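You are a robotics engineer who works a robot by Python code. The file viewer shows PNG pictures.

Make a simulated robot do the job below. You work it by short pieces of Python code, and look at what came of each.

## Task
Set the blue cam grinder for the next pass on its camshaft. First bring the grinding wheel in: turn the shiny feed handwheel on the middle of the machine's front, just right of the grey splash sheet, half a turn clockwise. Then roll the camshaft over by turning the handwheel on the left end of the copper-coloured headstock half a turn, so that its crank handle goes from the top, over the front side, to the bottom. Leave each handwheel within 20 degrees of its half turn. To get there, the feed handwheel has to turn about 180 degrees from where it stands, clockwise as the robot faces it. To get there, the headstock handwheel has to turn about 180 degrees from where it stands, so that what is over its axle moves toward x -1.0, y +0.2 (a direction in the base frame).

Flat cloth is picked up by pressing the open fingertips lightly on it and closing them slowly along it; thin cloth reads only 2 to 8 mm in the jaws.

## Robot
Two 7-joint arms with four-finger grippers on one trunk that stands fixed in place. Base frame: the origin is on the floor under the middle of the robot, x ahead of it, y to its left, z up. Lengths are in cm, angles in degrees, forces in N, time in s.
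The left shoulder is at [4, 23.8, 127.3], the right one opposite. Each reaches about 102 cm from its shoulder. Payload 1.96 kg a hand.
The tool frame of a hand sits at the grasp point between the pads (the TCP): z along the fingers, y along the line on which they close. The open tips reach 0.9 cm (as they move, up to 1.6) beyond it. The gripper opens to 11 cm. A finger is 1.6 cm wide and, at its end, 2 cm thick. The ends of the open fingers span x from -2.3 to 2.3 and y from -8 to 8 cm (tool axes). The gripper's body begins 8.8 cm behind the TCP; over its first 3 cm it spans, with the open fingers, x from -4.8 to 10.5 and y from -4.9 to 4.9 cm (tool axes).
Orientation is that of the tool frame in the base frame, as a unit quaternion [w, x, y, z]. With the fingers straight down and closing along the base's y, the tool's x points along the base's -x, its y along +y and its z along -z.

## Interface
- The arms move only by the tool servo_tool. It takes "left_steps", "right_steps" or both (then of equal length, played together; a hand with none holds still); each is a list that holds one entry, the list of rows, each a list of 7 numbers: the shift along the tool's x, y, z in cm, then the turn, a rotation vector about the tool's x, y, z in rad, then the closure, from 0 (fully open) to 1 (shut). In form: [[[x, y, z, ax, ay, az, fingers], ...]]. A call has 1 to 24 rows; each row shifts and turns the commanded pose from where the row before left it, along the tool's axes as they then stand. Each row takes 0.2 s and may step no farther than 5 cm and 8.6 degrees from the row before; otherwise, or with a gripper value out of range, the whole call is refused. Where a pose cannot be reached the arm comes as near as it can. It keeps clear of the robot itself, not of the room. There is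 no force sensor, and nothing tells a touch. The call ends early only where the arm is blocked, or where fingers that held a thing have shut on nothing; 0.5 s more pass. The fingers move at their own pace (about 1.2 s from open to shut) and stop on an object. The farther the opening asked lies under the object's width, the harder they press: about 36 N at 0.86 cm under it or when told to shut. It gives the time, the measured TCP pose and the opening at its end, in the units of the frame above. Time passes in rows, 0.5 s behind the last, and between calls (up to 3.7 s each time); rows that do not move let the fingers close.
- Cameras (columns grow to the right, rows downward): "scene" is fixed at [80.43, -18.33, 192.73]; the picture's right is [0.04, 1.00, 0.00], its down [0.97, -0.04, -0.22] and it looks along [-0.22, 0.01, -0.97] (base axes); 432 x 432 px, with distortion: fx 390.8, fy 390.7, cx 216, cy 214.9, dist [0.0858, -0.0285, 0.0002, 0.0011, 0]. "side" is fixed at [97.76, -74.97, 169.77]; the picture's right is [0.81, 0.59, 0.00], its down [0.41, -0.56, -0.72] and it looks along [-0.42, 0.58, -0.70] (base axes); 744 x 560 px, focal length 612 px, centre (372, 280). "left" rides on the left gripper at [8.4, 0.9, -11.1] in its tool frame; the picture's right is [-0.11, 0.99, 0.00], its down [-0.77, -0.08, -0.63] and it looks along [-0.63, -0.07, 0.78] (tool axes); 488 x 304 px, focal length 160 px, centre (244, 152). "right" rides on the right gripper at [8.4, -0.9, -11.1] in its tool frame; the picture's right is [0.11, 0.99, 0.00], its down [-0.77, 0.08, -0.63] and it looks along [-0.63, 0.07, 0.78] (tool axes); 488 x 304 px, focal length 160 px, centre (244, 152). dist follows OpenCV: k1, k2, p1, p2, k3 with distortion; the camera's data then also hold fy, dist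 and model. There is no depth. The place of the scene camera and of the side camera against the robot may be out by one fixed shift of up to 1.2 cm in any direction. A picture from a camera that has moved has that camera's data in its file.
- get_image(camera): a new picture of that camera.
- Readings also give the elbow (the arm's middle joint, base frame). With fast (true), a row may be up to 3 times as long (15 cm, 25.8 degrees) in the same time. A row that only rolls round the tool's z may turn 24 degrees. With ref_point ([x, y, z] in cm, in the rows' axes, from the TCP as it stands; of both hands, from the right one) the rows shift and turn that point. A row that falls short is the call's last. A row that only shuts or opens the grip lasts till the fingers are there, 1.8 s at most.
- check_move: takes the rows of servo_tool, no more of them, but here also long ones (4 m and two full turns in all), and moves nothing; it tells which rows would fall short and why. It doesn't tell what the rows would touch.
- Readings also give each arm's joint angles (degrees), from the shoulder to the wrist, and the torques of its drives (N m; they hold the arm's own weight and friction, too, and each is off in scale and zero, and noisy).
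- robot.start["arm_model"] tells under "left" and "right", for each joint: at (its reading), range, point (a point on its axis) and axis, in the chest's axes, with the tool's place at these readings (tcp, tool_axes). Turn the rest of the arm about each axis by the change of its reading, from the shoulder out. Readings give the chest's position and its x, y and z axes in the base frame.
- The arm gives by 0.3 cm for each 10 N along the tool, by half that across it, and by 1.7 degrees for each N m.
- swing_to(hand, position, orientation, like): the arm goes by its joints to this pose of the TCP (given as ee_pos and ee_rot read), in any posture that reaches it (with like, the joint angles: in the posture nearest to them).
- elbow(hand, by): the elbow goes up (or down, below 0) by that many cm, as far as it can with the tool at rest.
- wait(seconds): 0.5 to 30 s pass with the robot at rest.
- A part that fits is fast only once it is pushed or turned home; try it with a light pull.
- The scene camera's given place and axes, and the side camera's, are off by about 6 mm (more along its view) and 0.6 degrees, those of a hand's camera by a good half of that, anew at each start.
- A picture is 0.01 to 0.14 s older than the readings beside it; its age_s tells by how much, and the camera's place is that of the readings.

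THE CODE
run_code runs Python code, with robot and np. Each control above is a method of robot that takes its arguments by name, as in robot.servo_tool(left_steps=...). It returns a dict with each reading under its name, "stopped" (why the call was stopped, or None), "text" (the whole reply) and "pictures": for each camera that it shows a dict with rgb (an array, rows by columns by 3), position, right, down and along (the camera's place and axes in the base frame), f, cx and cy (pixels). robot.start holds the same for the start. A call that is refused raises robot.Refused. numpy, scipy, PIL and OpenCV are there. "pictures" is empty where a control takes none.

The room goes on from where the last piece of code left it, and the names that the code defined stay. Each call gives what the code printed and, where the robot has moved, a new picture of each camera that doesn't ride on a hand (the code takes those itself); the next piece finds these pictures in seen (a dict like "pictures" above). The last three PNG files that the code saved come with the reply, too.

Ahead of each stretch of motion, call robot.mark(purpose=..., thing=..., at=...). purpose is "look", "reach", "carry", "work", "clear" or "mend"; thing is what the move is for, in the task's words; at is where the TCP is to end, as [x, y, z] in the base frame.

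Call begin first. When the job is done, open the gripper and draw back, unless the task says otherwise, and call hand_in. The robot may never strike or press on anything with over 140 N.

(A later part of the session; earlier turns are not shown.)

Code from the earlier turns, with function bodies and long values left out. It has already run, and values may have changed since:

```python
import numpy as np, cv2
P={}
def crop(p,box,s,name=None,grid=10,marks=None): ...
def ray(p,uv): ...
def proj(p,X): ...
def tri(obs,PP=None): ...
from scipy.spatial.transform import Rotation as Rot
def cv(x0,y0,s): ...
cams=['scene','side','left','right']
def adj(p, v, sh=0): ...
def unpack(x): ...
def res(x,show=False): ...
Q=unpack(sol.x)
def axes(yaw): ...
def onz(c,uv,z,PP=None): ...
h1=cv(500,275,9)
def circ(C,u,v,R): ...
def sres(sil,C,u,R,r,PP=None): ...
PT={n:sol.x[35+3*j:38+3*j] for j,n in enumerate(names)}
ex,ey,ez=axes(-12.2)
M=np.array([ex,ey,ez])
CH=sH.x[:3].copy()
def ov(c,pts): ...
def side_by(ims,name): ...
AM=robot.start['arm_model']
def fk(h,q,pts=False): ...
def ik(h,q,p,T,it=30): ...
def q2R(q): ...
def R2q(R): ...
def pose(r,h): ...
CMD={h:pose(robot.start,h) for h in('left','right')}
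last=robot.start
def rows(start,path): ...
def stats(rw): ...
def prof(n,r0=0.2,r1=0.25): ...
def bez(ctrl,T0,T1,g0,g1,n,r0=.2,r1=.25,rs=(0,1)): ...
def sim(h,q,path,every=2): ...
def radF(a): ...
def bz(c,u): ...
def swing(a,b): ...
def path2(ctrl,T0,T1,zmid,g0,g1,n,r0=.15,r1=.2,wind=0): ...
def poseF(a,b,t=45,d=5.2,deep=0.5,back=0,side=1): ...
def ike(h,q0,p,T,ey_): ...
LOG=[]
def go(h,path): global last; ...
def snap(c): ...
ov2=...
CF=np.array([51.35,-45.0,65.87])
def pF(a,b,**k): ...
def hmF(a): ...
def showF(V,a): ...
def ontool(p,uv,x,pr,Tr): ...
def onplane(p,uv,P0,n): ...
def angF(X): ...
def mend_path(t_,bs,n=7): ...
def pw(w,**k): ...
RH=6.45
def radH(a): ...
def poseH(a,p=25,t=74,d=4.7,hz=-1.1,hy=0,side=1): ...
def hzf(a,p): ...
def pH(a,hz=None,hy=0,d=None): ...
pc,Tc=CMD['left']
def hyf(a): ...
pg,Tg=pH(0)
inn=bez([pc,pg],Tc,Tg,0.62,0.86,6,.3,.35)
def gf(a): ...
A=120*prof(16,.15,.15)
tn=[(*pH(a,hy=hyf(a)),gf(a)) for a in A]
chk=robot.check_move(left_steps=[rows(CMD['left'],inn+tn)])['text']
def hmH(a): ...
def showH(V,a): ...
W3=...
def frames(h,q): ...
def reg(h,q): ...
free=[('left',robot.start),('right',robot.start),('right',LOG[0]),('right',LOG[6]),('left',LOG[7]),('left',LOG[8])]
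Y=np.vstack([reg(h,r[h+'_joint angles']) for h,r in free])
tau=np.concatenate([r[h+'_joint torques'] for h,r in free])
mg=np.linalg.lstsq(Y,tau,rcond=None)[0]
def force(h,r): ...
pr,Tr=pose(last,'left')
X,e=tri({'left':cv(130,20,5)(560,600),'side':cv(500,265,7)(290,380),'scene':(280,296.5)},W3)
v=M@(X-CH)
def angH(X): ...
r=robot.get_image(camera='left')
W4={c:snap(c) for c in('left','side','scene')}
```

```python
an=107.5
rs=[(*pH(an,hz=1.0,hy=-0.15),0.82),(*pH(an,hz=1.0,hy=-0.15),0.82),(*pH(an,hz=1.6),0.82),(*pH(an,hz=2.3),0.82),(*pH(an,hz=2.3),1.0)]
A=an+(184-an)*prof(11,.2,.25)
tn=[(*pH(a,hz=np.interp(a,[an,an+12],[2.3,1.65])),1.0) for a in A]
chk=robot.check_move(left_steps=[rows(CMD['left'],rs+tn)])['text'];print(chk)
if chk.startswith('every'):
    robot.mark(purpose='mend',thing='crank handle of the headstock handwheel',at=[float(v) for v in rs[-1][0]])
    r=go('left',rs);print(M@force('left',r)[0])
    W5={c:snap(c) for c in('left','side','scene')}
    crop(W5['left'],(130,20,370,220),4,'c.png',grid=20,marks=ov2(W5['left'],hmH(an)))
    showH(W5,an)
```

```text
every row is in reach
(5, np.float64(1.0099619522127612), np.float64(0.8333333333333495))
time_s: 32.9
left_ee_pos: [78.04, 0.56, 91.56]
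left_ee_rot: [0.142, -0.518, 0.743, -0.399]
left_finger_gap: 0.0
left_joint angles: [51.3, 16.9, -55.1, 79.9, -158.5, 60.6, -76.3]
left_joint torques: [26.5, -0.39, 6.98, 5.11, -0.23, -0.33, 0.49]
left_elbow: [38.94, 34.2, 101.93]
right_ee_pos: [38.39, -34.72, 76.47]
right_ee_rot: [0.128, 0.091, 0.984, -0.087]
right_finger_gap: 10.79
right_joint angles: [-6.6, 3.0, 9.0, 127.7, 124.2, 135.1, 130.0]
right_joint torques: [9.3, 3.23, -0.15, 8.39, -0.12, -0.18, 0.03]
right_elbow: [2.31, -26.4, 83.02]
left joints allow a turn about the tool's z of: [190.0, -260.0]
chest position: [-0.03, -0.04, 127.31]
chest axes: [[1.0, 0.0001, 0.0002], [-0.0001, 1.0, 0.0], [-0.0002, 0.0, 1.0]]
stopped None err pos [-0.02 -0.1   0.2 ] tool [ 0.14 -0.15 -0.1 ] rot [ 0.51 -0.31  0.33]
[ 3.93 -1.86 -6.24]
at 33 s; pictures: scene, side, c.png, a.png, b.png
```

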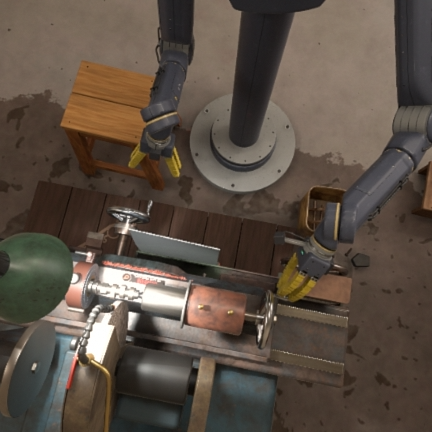

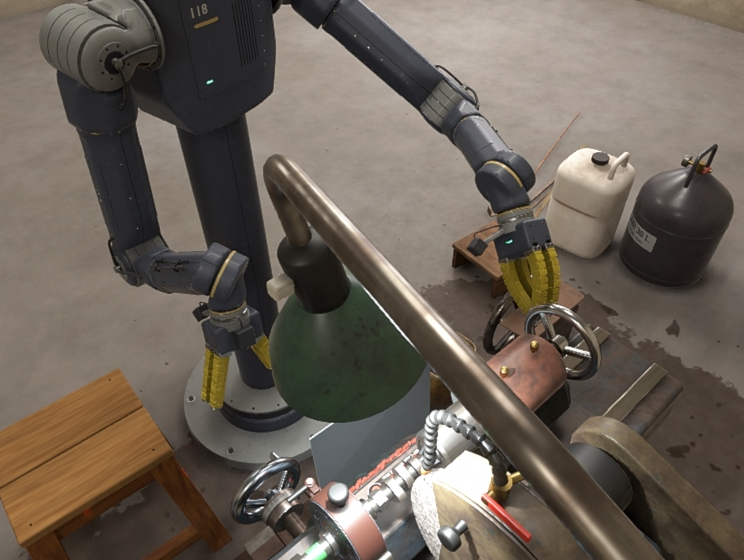

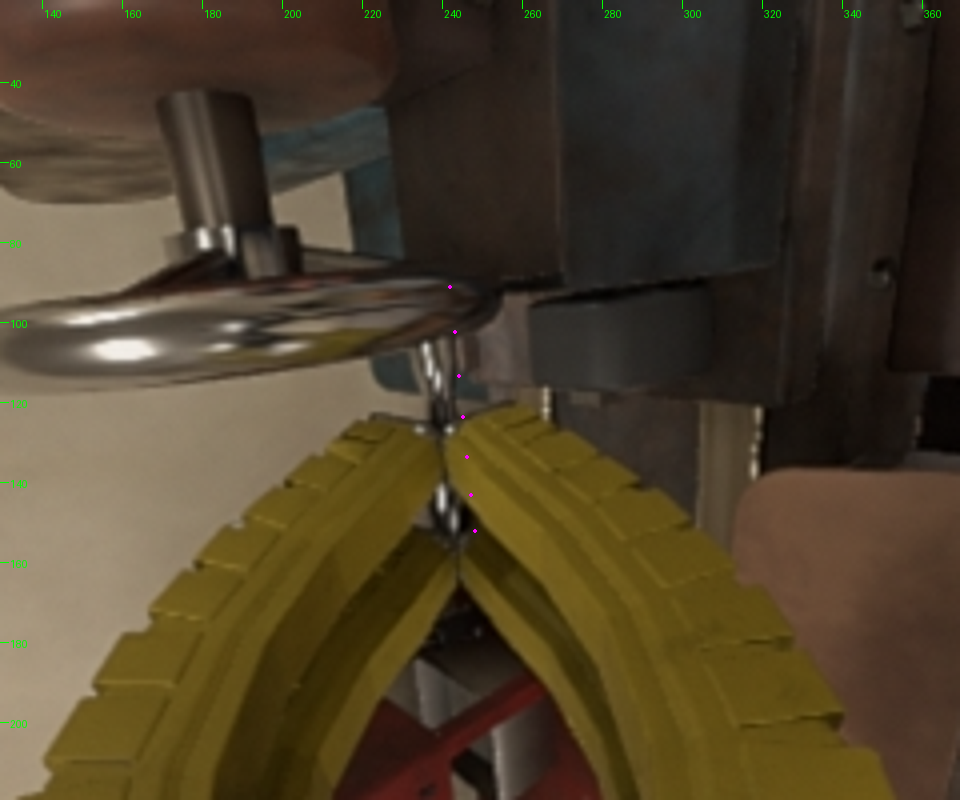

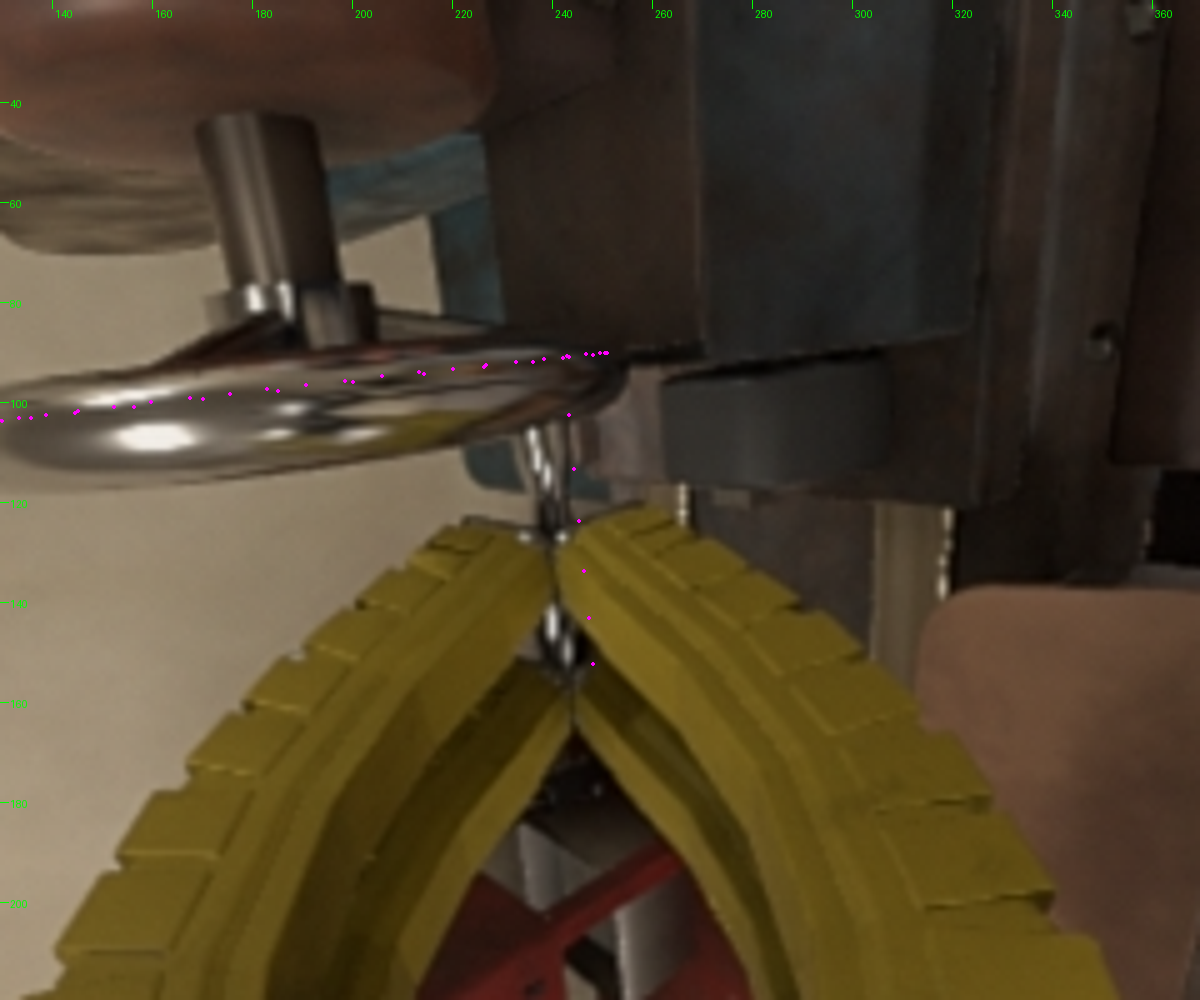

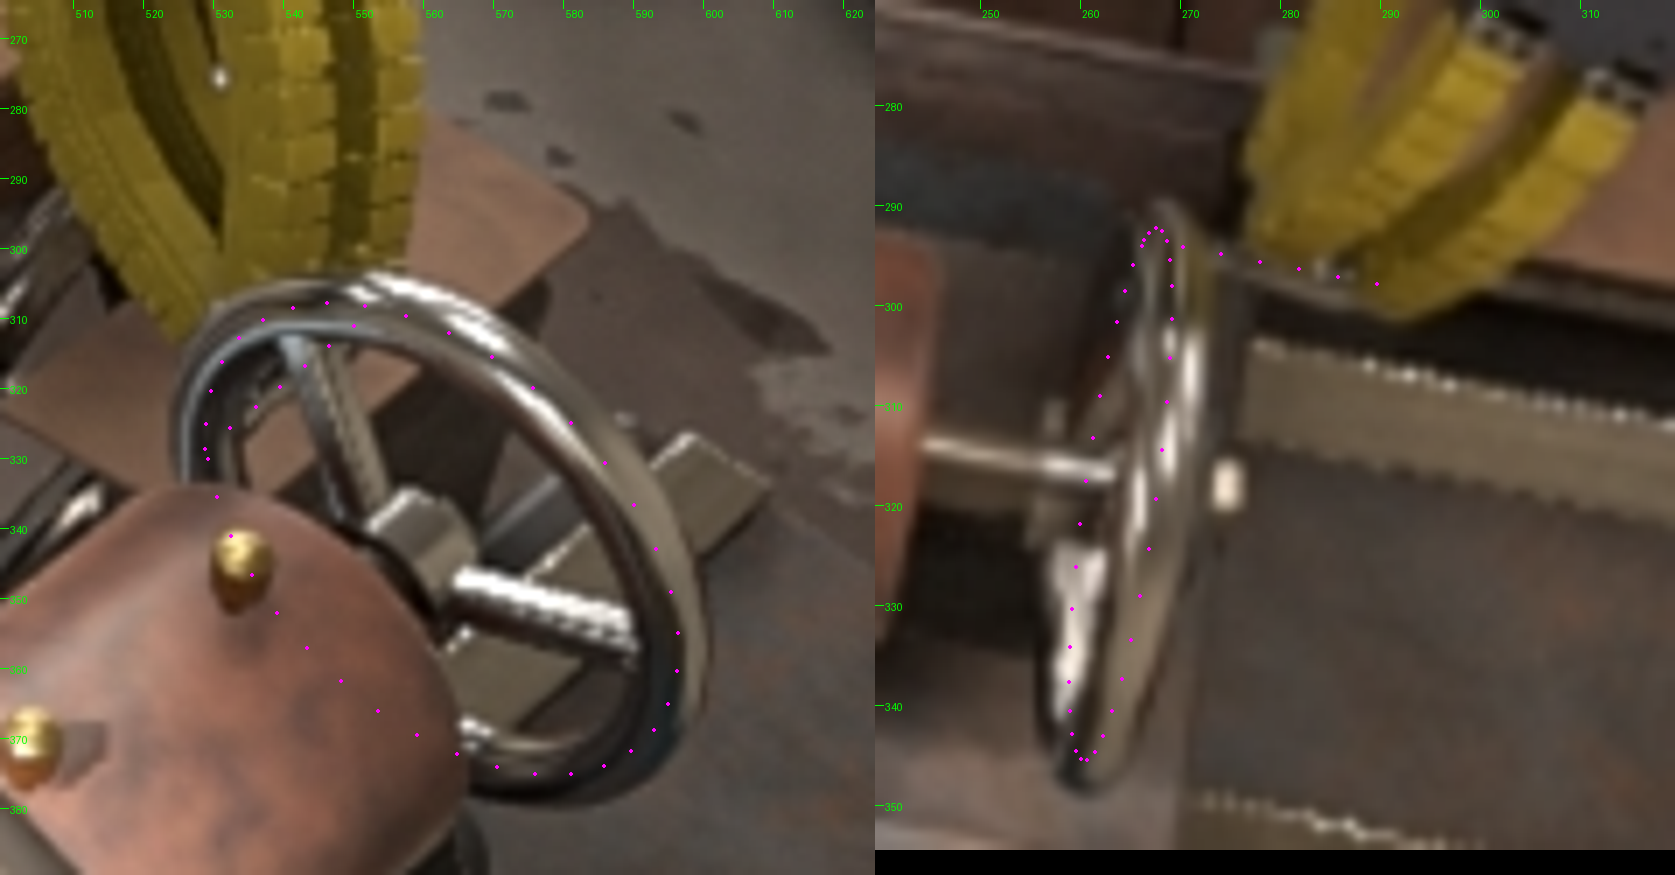

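```python
def push(A): return [(*pH(a,hz=np.interp(a,[an,an+10],[2.3,1.65])),1.0) for a in A]
robot.mark(purpose='work',thing='headstock handwheel',at=[float(v) for v in pH(183)[0]])
p1_=push(an+(138-an)*prof(5,.25,.15))
r=go('left',p1_);F=force('left',r)[0];print(M@F)
lag=np.linalg.norm(pose(r,'left')[0]-p1_[-1][0]);aa=138
if r['stopped'] is None and np.linalg.norm(F)<22 and lag<1.0:
    aa=183
    r=go('left',push(138+(aa-138)*prof(7,.15,.3)));print(M@force('left',r)[0])
W6={c:snap(c) for c in('left','side','scene')}
showH(W6,min(aa,180))
```

```text
(5, np.float64(1.2648401298062653), np.float64(0.5000000000000219))
time_s: 34.4
left_ee_pos: [79.83, -0.18, 88.57]
left_ee_rot: [0.151, -0.513, 0.738, -0.411]
left_finger_gap: 0.81
left_joint angles: [50.0, 14.1, -54.4, 72.7, -157.0, 53.2, -78.0]
left_joint torques: [27.83, -0.6, 7.3, 1.63, -1.13, -1.14, 0.4]
left_elbow: [38.57, 31.86, 100.58]
right_ee_pos: [38.37, -34.61, 76.62]
right_ee_rot: [0.128, 0.092, 0.984, -0.087]
right_finger_gap: 10.79
right_joint angles: [-6.5, 3.0, 8.9, 127.6, 124.1, 135.2, 129.9]
right_joint torques: [9.27, 2.61, 0.12, 8.37, -0.15, -0.17, 0.06]
right_elbow: [2.11, -26.49, 83.06]
left joints allow a turn about the tool's z of: [180.0, -270.0]
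chest position: [-0.12, -0.02, 127.31]
chest axes: [[1.0, 0.0001, 0.0009], [-0.0001, 1.0, -0.0002], [-0.0009, 0.0002, 1.0]]
stopped None err pos [-0.39 -0.16  0.53] tool [ 0.41 -0.18 -0.5 ] rot [ 0.44 -0.22  0.05]
[ 20.39  -2.63 -13.33]
at 34 s; pictures: scene, side, a.png, b.png
```

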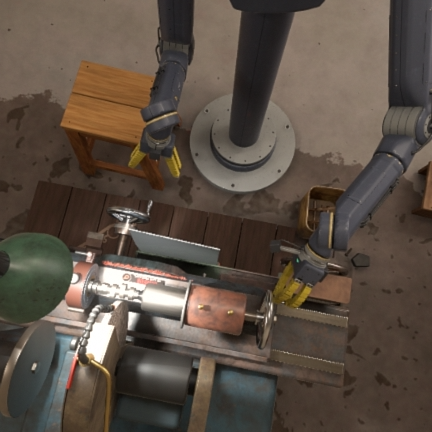

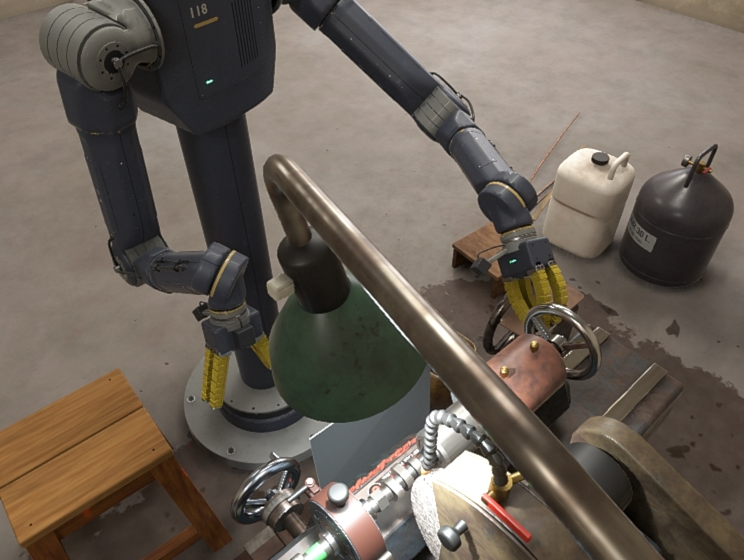

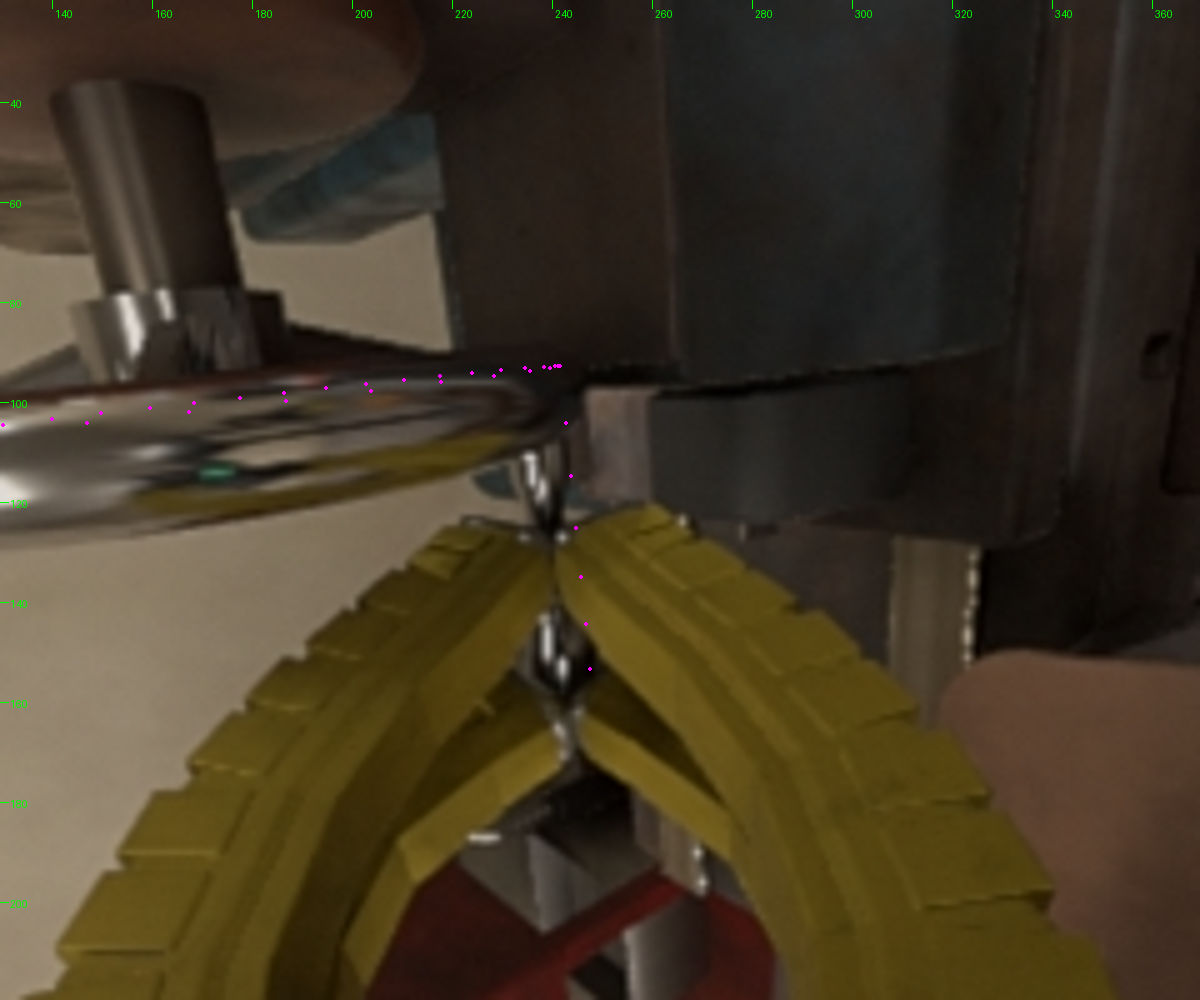

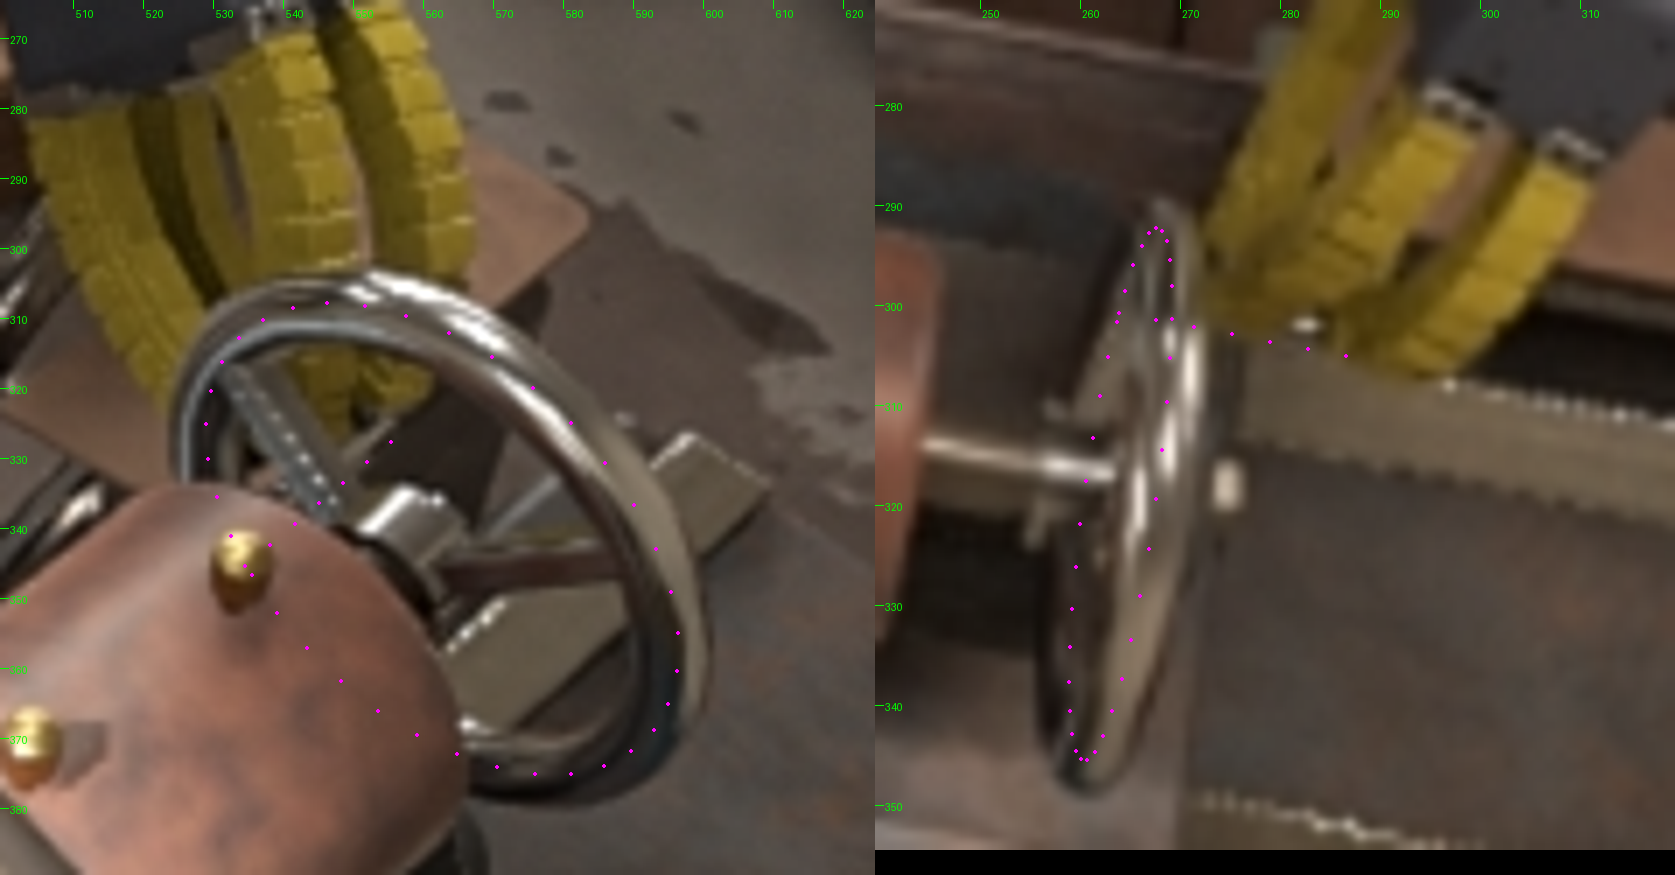

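```python
print('spokes now',[angH(onplane(W6['side'],cv(500,265,7)(*q),CH-.3*ey,ey)) for q in[(240,385),(615,560)]])
aa=186
pth=push(138+(aa-138)*prof(8,.15,.3))
chk=robot.check_move(left_steps=[rows(CMD['left'],pth)])['text'];print(chk)
p_,T_=pth[-1][:2];print('camera at end',M@(p_+T_@np.array([8.4,.9,-11.1])-CH))
if chk.startswith('every'):
    robot.mark(purpose='work',thing='headstock handwheel',at=[float(v) for v in p_])
    r=go('left',pth);print(M@force('left',r)[0])
    W7={c:snap(c) for c in('left','side','scene')}
    showH(W7,180)
```

```text
spokes now [(np.float64(5.66), np.float64(78.5)), (np.float64(5.44), np.float64(308.7))]
every row is in reach
camera at end [-11.54   0.05   1.85]
(8, np.float64(0.8627196606913966), np.float64(0.5120000000000453))
time_s: 36.4
left_ee_pos: [84.5, -0.92, 86.23]
left_ee_rot: [0.164, -0.505, 0.732, -0.426]
left_finger_gap: 0.41
left_joint angles: [52.1, 8.6, -53.6, 57.1, -149.5, 41.6, -84.4]
left_joint torques: [41.07, -2.17, 10.32, 6.88, -1.24, -3.15, 0.19]
left_elbow: [39.92, 27.82, 101.6]
right_ee_pos: [38.4, -34.61, 76.6]
right_ee_rot: [0.128, 0.092, 0.984, -0.087]
right_finger_gap: 10.79
right_joint angles: [-6.5, 3.0, 8.9, 127.6, 124.1, 135.2, 129.9]
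right_joint torques: [8.99, 2.54, 0.17, 7.77, -0.07, -0.27, 0.15]
right_elbow: [2.11, -26.49, 83.06]
left joints allow a turn about the tool's z of: [180.0, -280.0]
chest position: [-0.07, -0.03, 127.31]
chest axes: [[1.0, 0.0001, 0.0005], [-0.0001, 1.0, -0.0001], [-0.0005, 0.0001, 1.0]]
stopped None err pos [-0.54  0.14 -0.12] tool [ 0.08  0.44 -0.35] rot [-0.15 -0.17 -0.25]
[22.25 -0.83 -0.94]
at 36 s; pictures: scene, side, a.png, b.png
```

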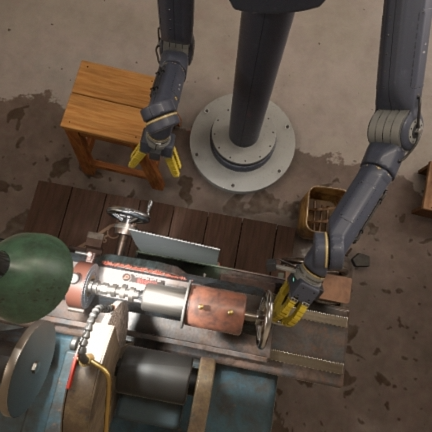

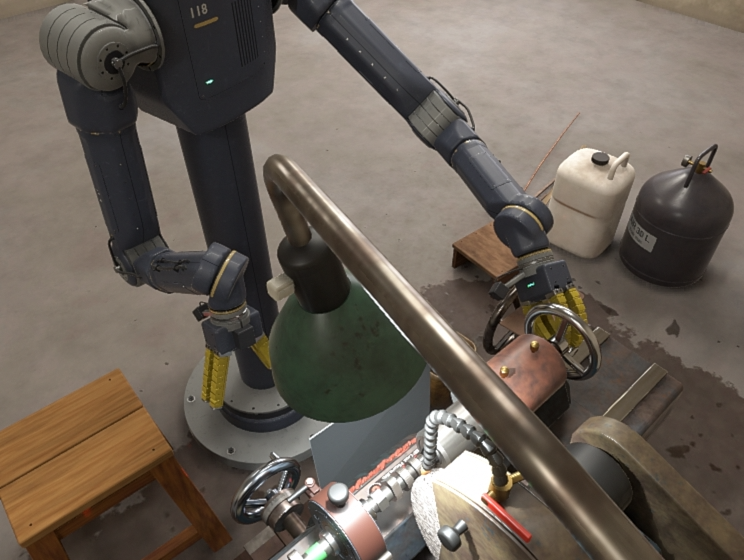

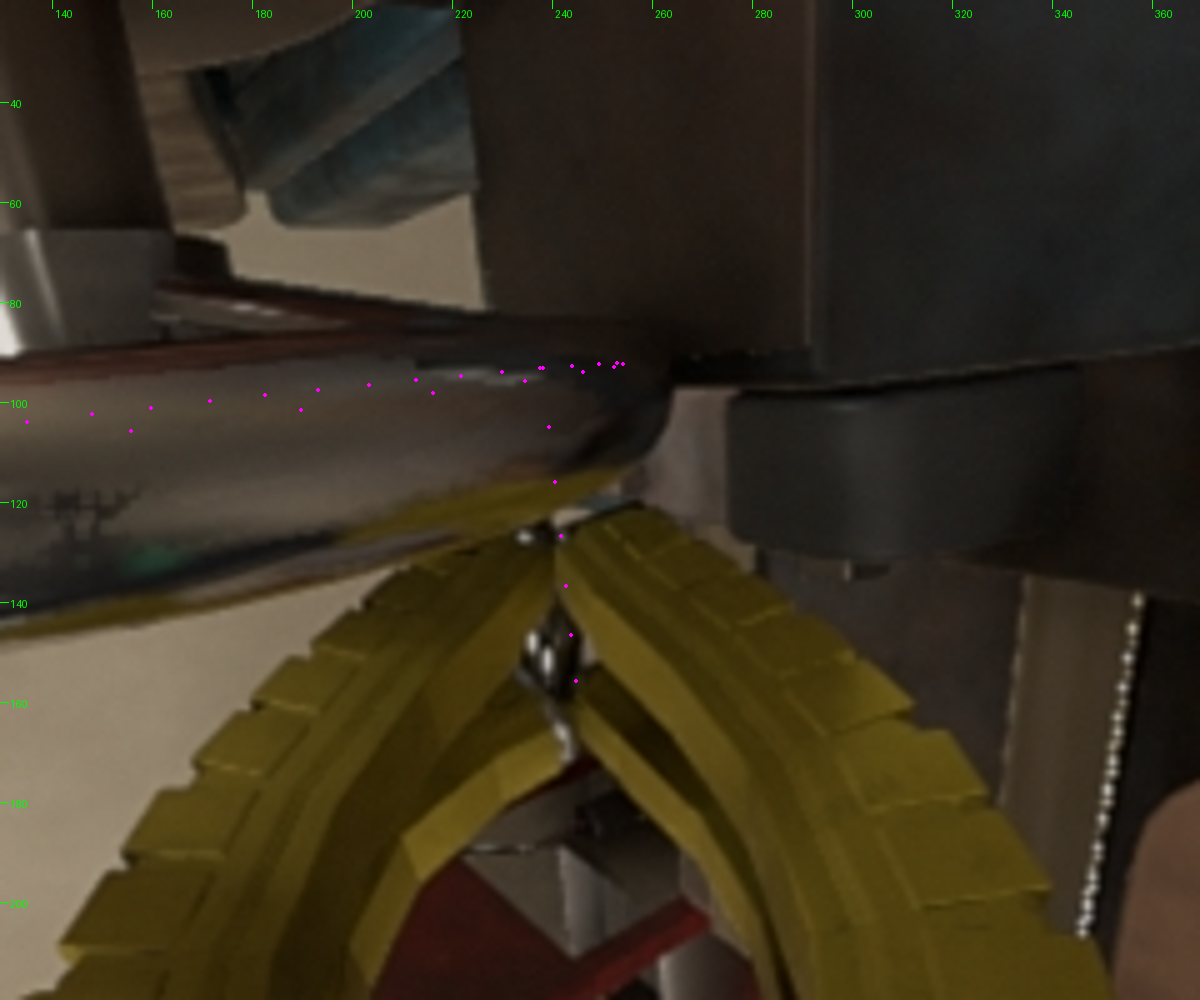

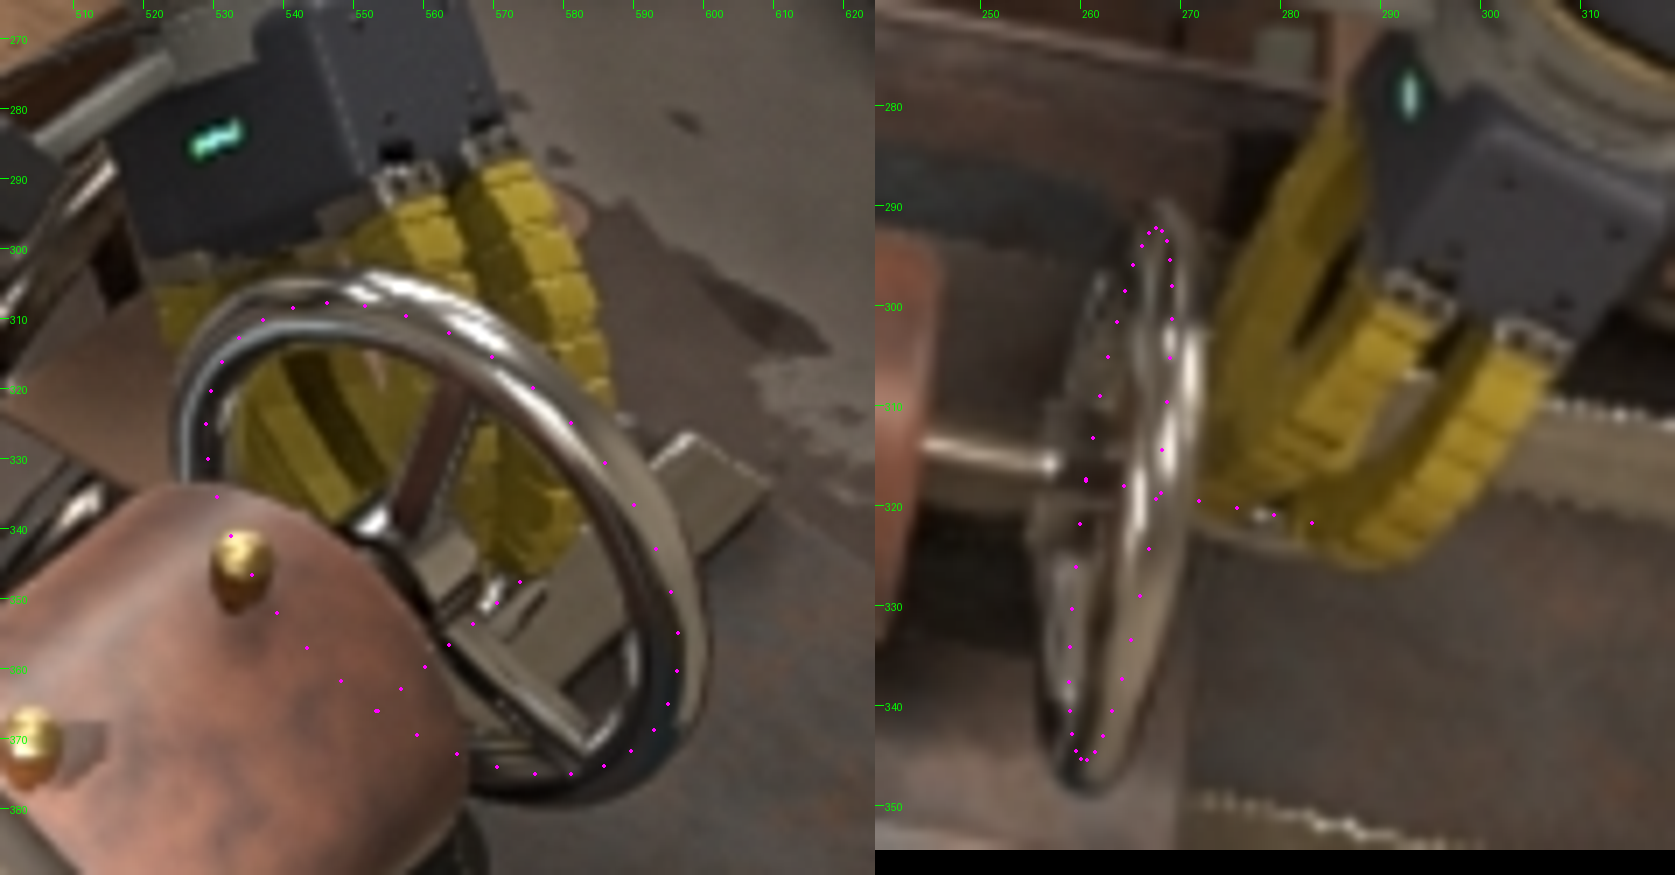

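```python
pc,Tc=CMD['left']
pe=pc-15*Tc[:,2]+5*ez+3*ey
out=bez([pc,pc-7*Tc[:,2]-1*ex,pe],Tc,Tc,1,0,11,.3,.3)
gs=[1,1,.85,.7,.55,.4,.25,.1,0,0,0]
out=[(p,T,g) for (p,T,_),g in zip(out,gs)]
chk=robot.check_move(left_steps=[rows(CMD['left'],out)])['text'];print(chk)
if chk.startswith('every'):
    robot.mark(purpose='clear',thing='headstock handwheel',at=[float(v) for v in pe])
    go('left',out)
    W8={c:snap(c) for c in cams}
    showH(W8,180)
    m=np.r_[circ(CF,ey,ez,6.05)[::20],hmF(243)]
    side_by([crop(W8['right'],(160,90,340,200),5,marks=ov2(W8['right'],m)),crop(W8['side'],(215,435,315,535),6,marks=ov2(W8['side'],m))],'c.png')
```

```text
every row is in reach
(11, np.float64(2.52837416746672), np.float64(8.437963090178073e-15))
time_s: 38.9
left_ee_pos: [75.57, 8.74, 100.16]
left_ee_rot: [0.167, -0.5, 0.734, -0.429]
left_finger_gap: 10.99
left_joint angles: [52.4, 29.0, -52.1, 95.5, -155.4, 64.6, -75.9]
left_joint torques: [28.97, 2.69, 9.99, 5.04, -0.49, -0.95, 0.41]
left_elbow: [36.72, 42.97, 104.6]
right_ee_pos: [38.42, -34.62, 76.58]
right_ee_rot: [0.129, 0.091, 0.984, -0.085]
right_finger_gap: 10.79
right_joint angles: [-6.5, 3.0, 8.9, 127.7, 124.1, 135.2, 129.9]
right_joint torques: [9.43, 3.34, -0.03, 7.9, -0.31, -0.19, -0.01]
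right_elbow: [2.11, -26.49, 83.06]
left joints allow a turn about the tool's z of: [170.0, -260.0]
chest position: [0.02, 0.03, 127.27]
chest axes: [[1.0, 0.0, 0.0001], [0.0, 1.0, 0.0], [-0.0001, 0.0, 1.0]]
stopped None err pos [-0.04 -0.05  0.1 ] tool [ 0.08 -0.07 -0.06] rot [0.27 0.04 0.38]
at 39 s; pictures: scene, side, a.png, b.png, c.png
```

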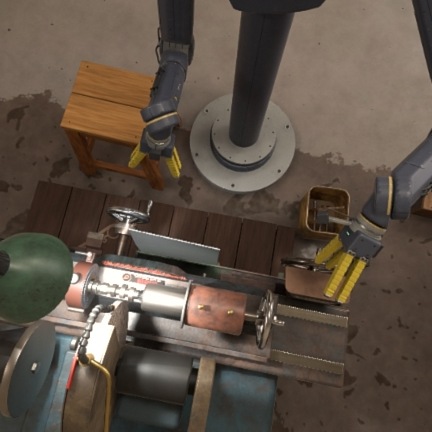

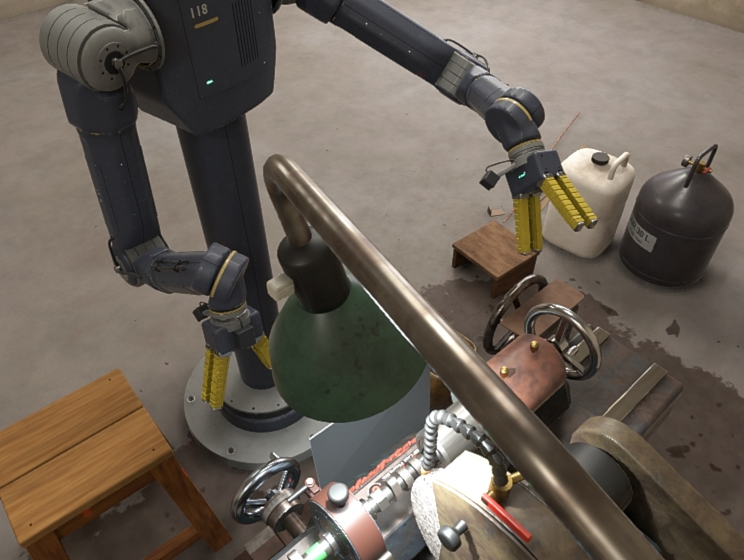

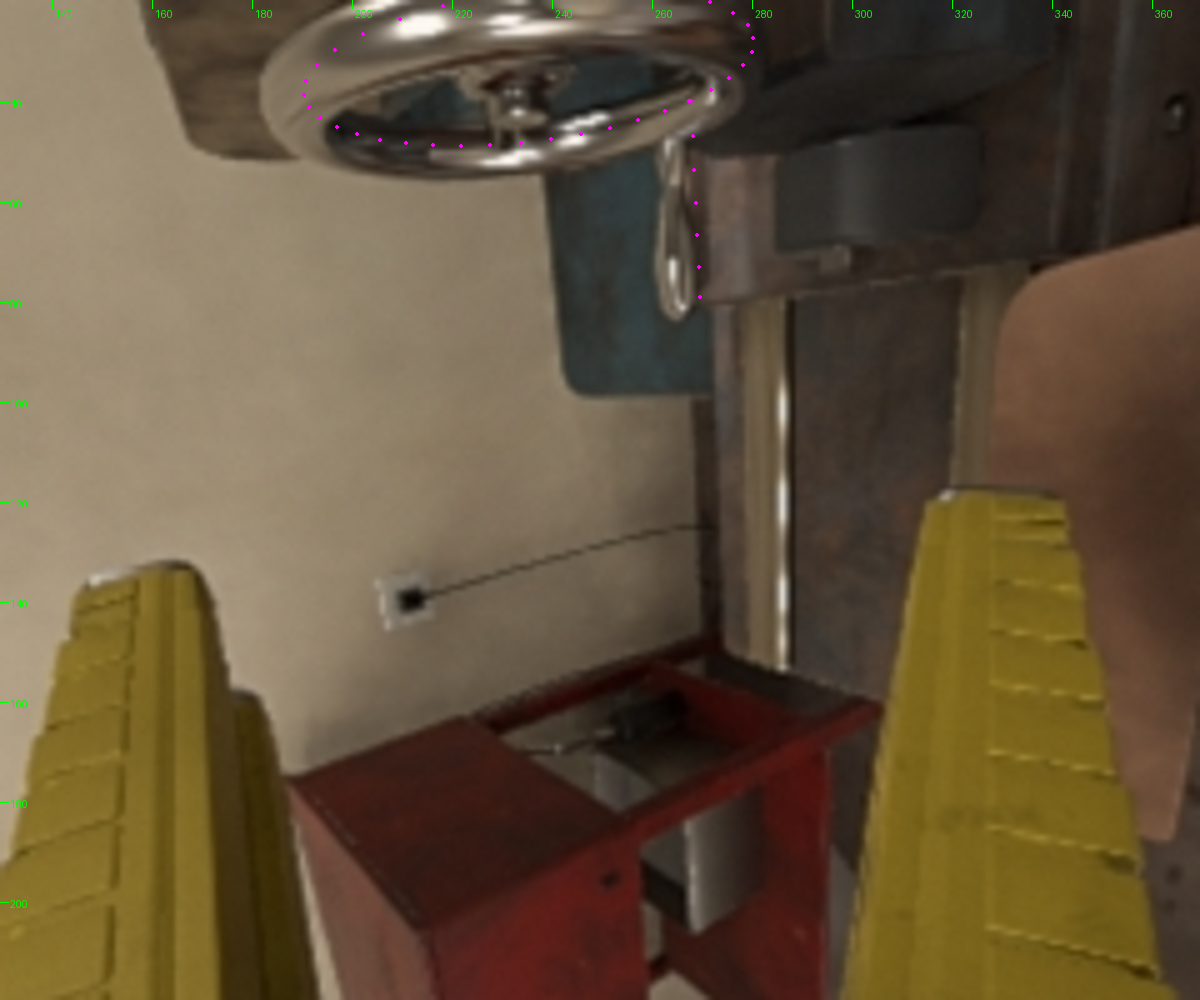

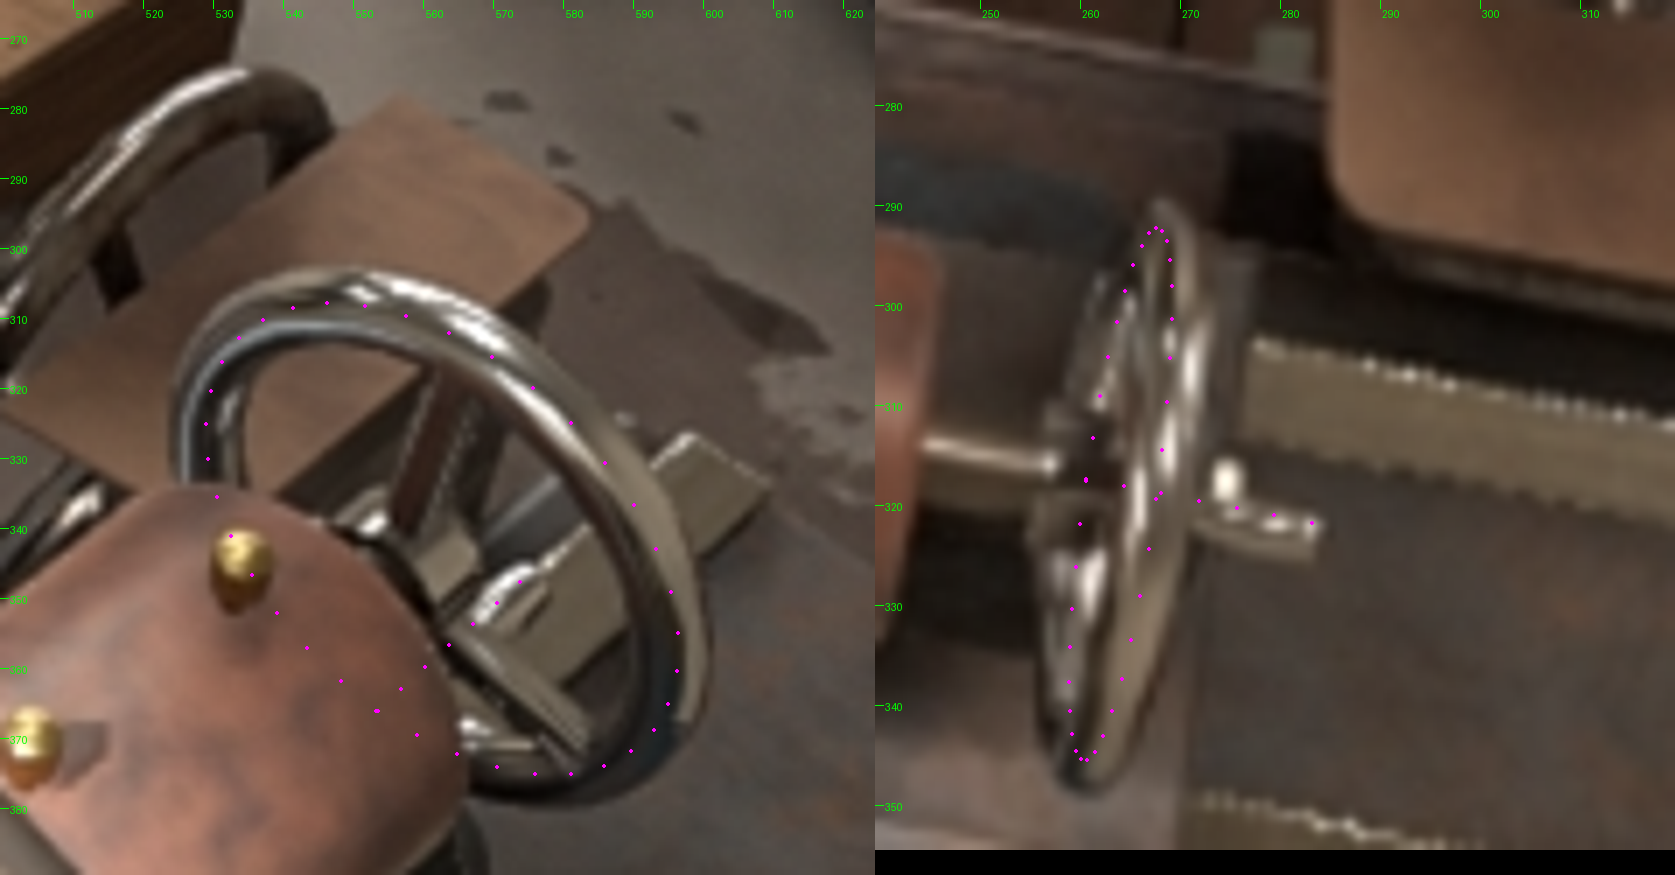

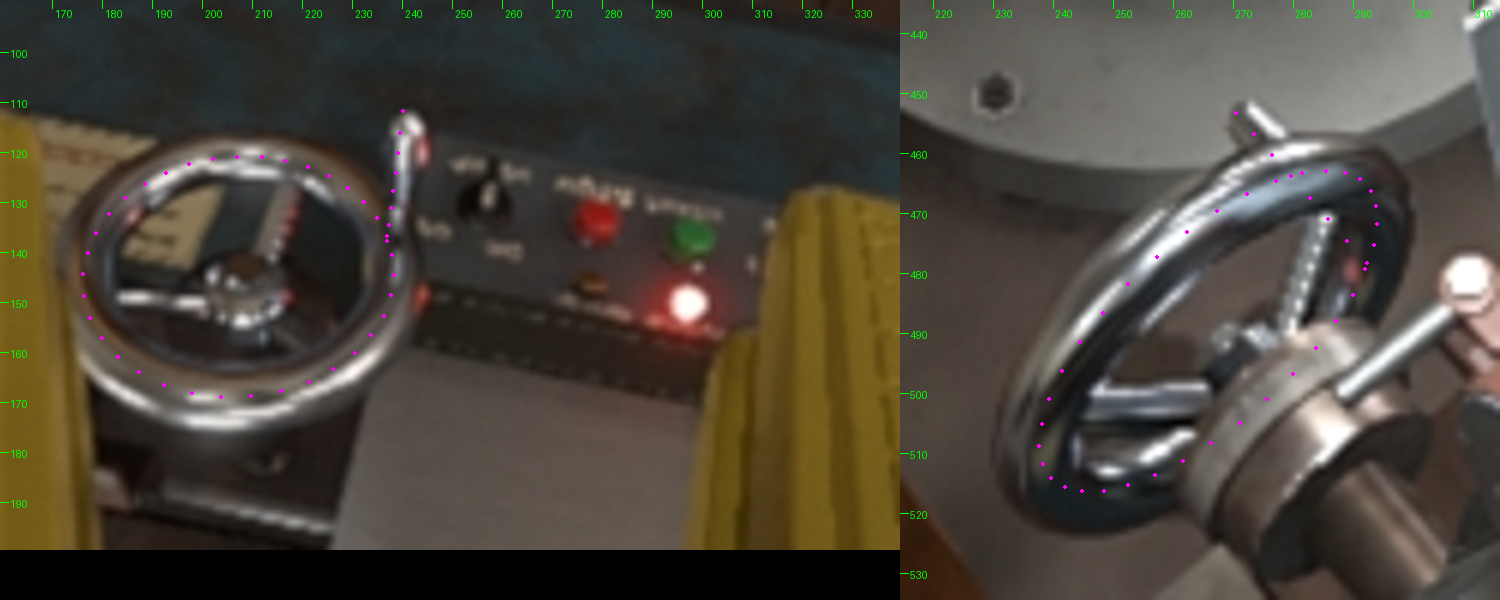

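```python
X,e=tri({'side':(575.3,347.0),'scene':(283.7,323.2),'left':(264.6,81.5)},W8);print('headstock',angH(PT['headtip']),'->',angH(X),e)
X,e=tri({'side':(271.3,452.6),'scene':(150.6,199.7),'right':(241.2,113.5)},W8);print('feed',angF(PT['feedtip']),'->',angF(X),e)
```

```text
headstock (np.float64(6.6), np.float64(0.7)) -> (np.float64(5.84), np.float64(183.5)) {'side': array([ 1.4, -0.8]), 'scene': array([0.1, 0.2]), 'left': array([ 1. , -1.6])}
feed (np.float64(5.93), np.float64(64.3)) -> (np.float64(6.1), np.float64(245.9)) {'side': array([ 0.2, -0.4]), 'scene': array([-0.1,  0.2]), 'right': array([-0.1, -0.3])}
at 39 s; pictures: none, as the robot has not moved
```

Request:
hand_in()

```text
Handed in.
```

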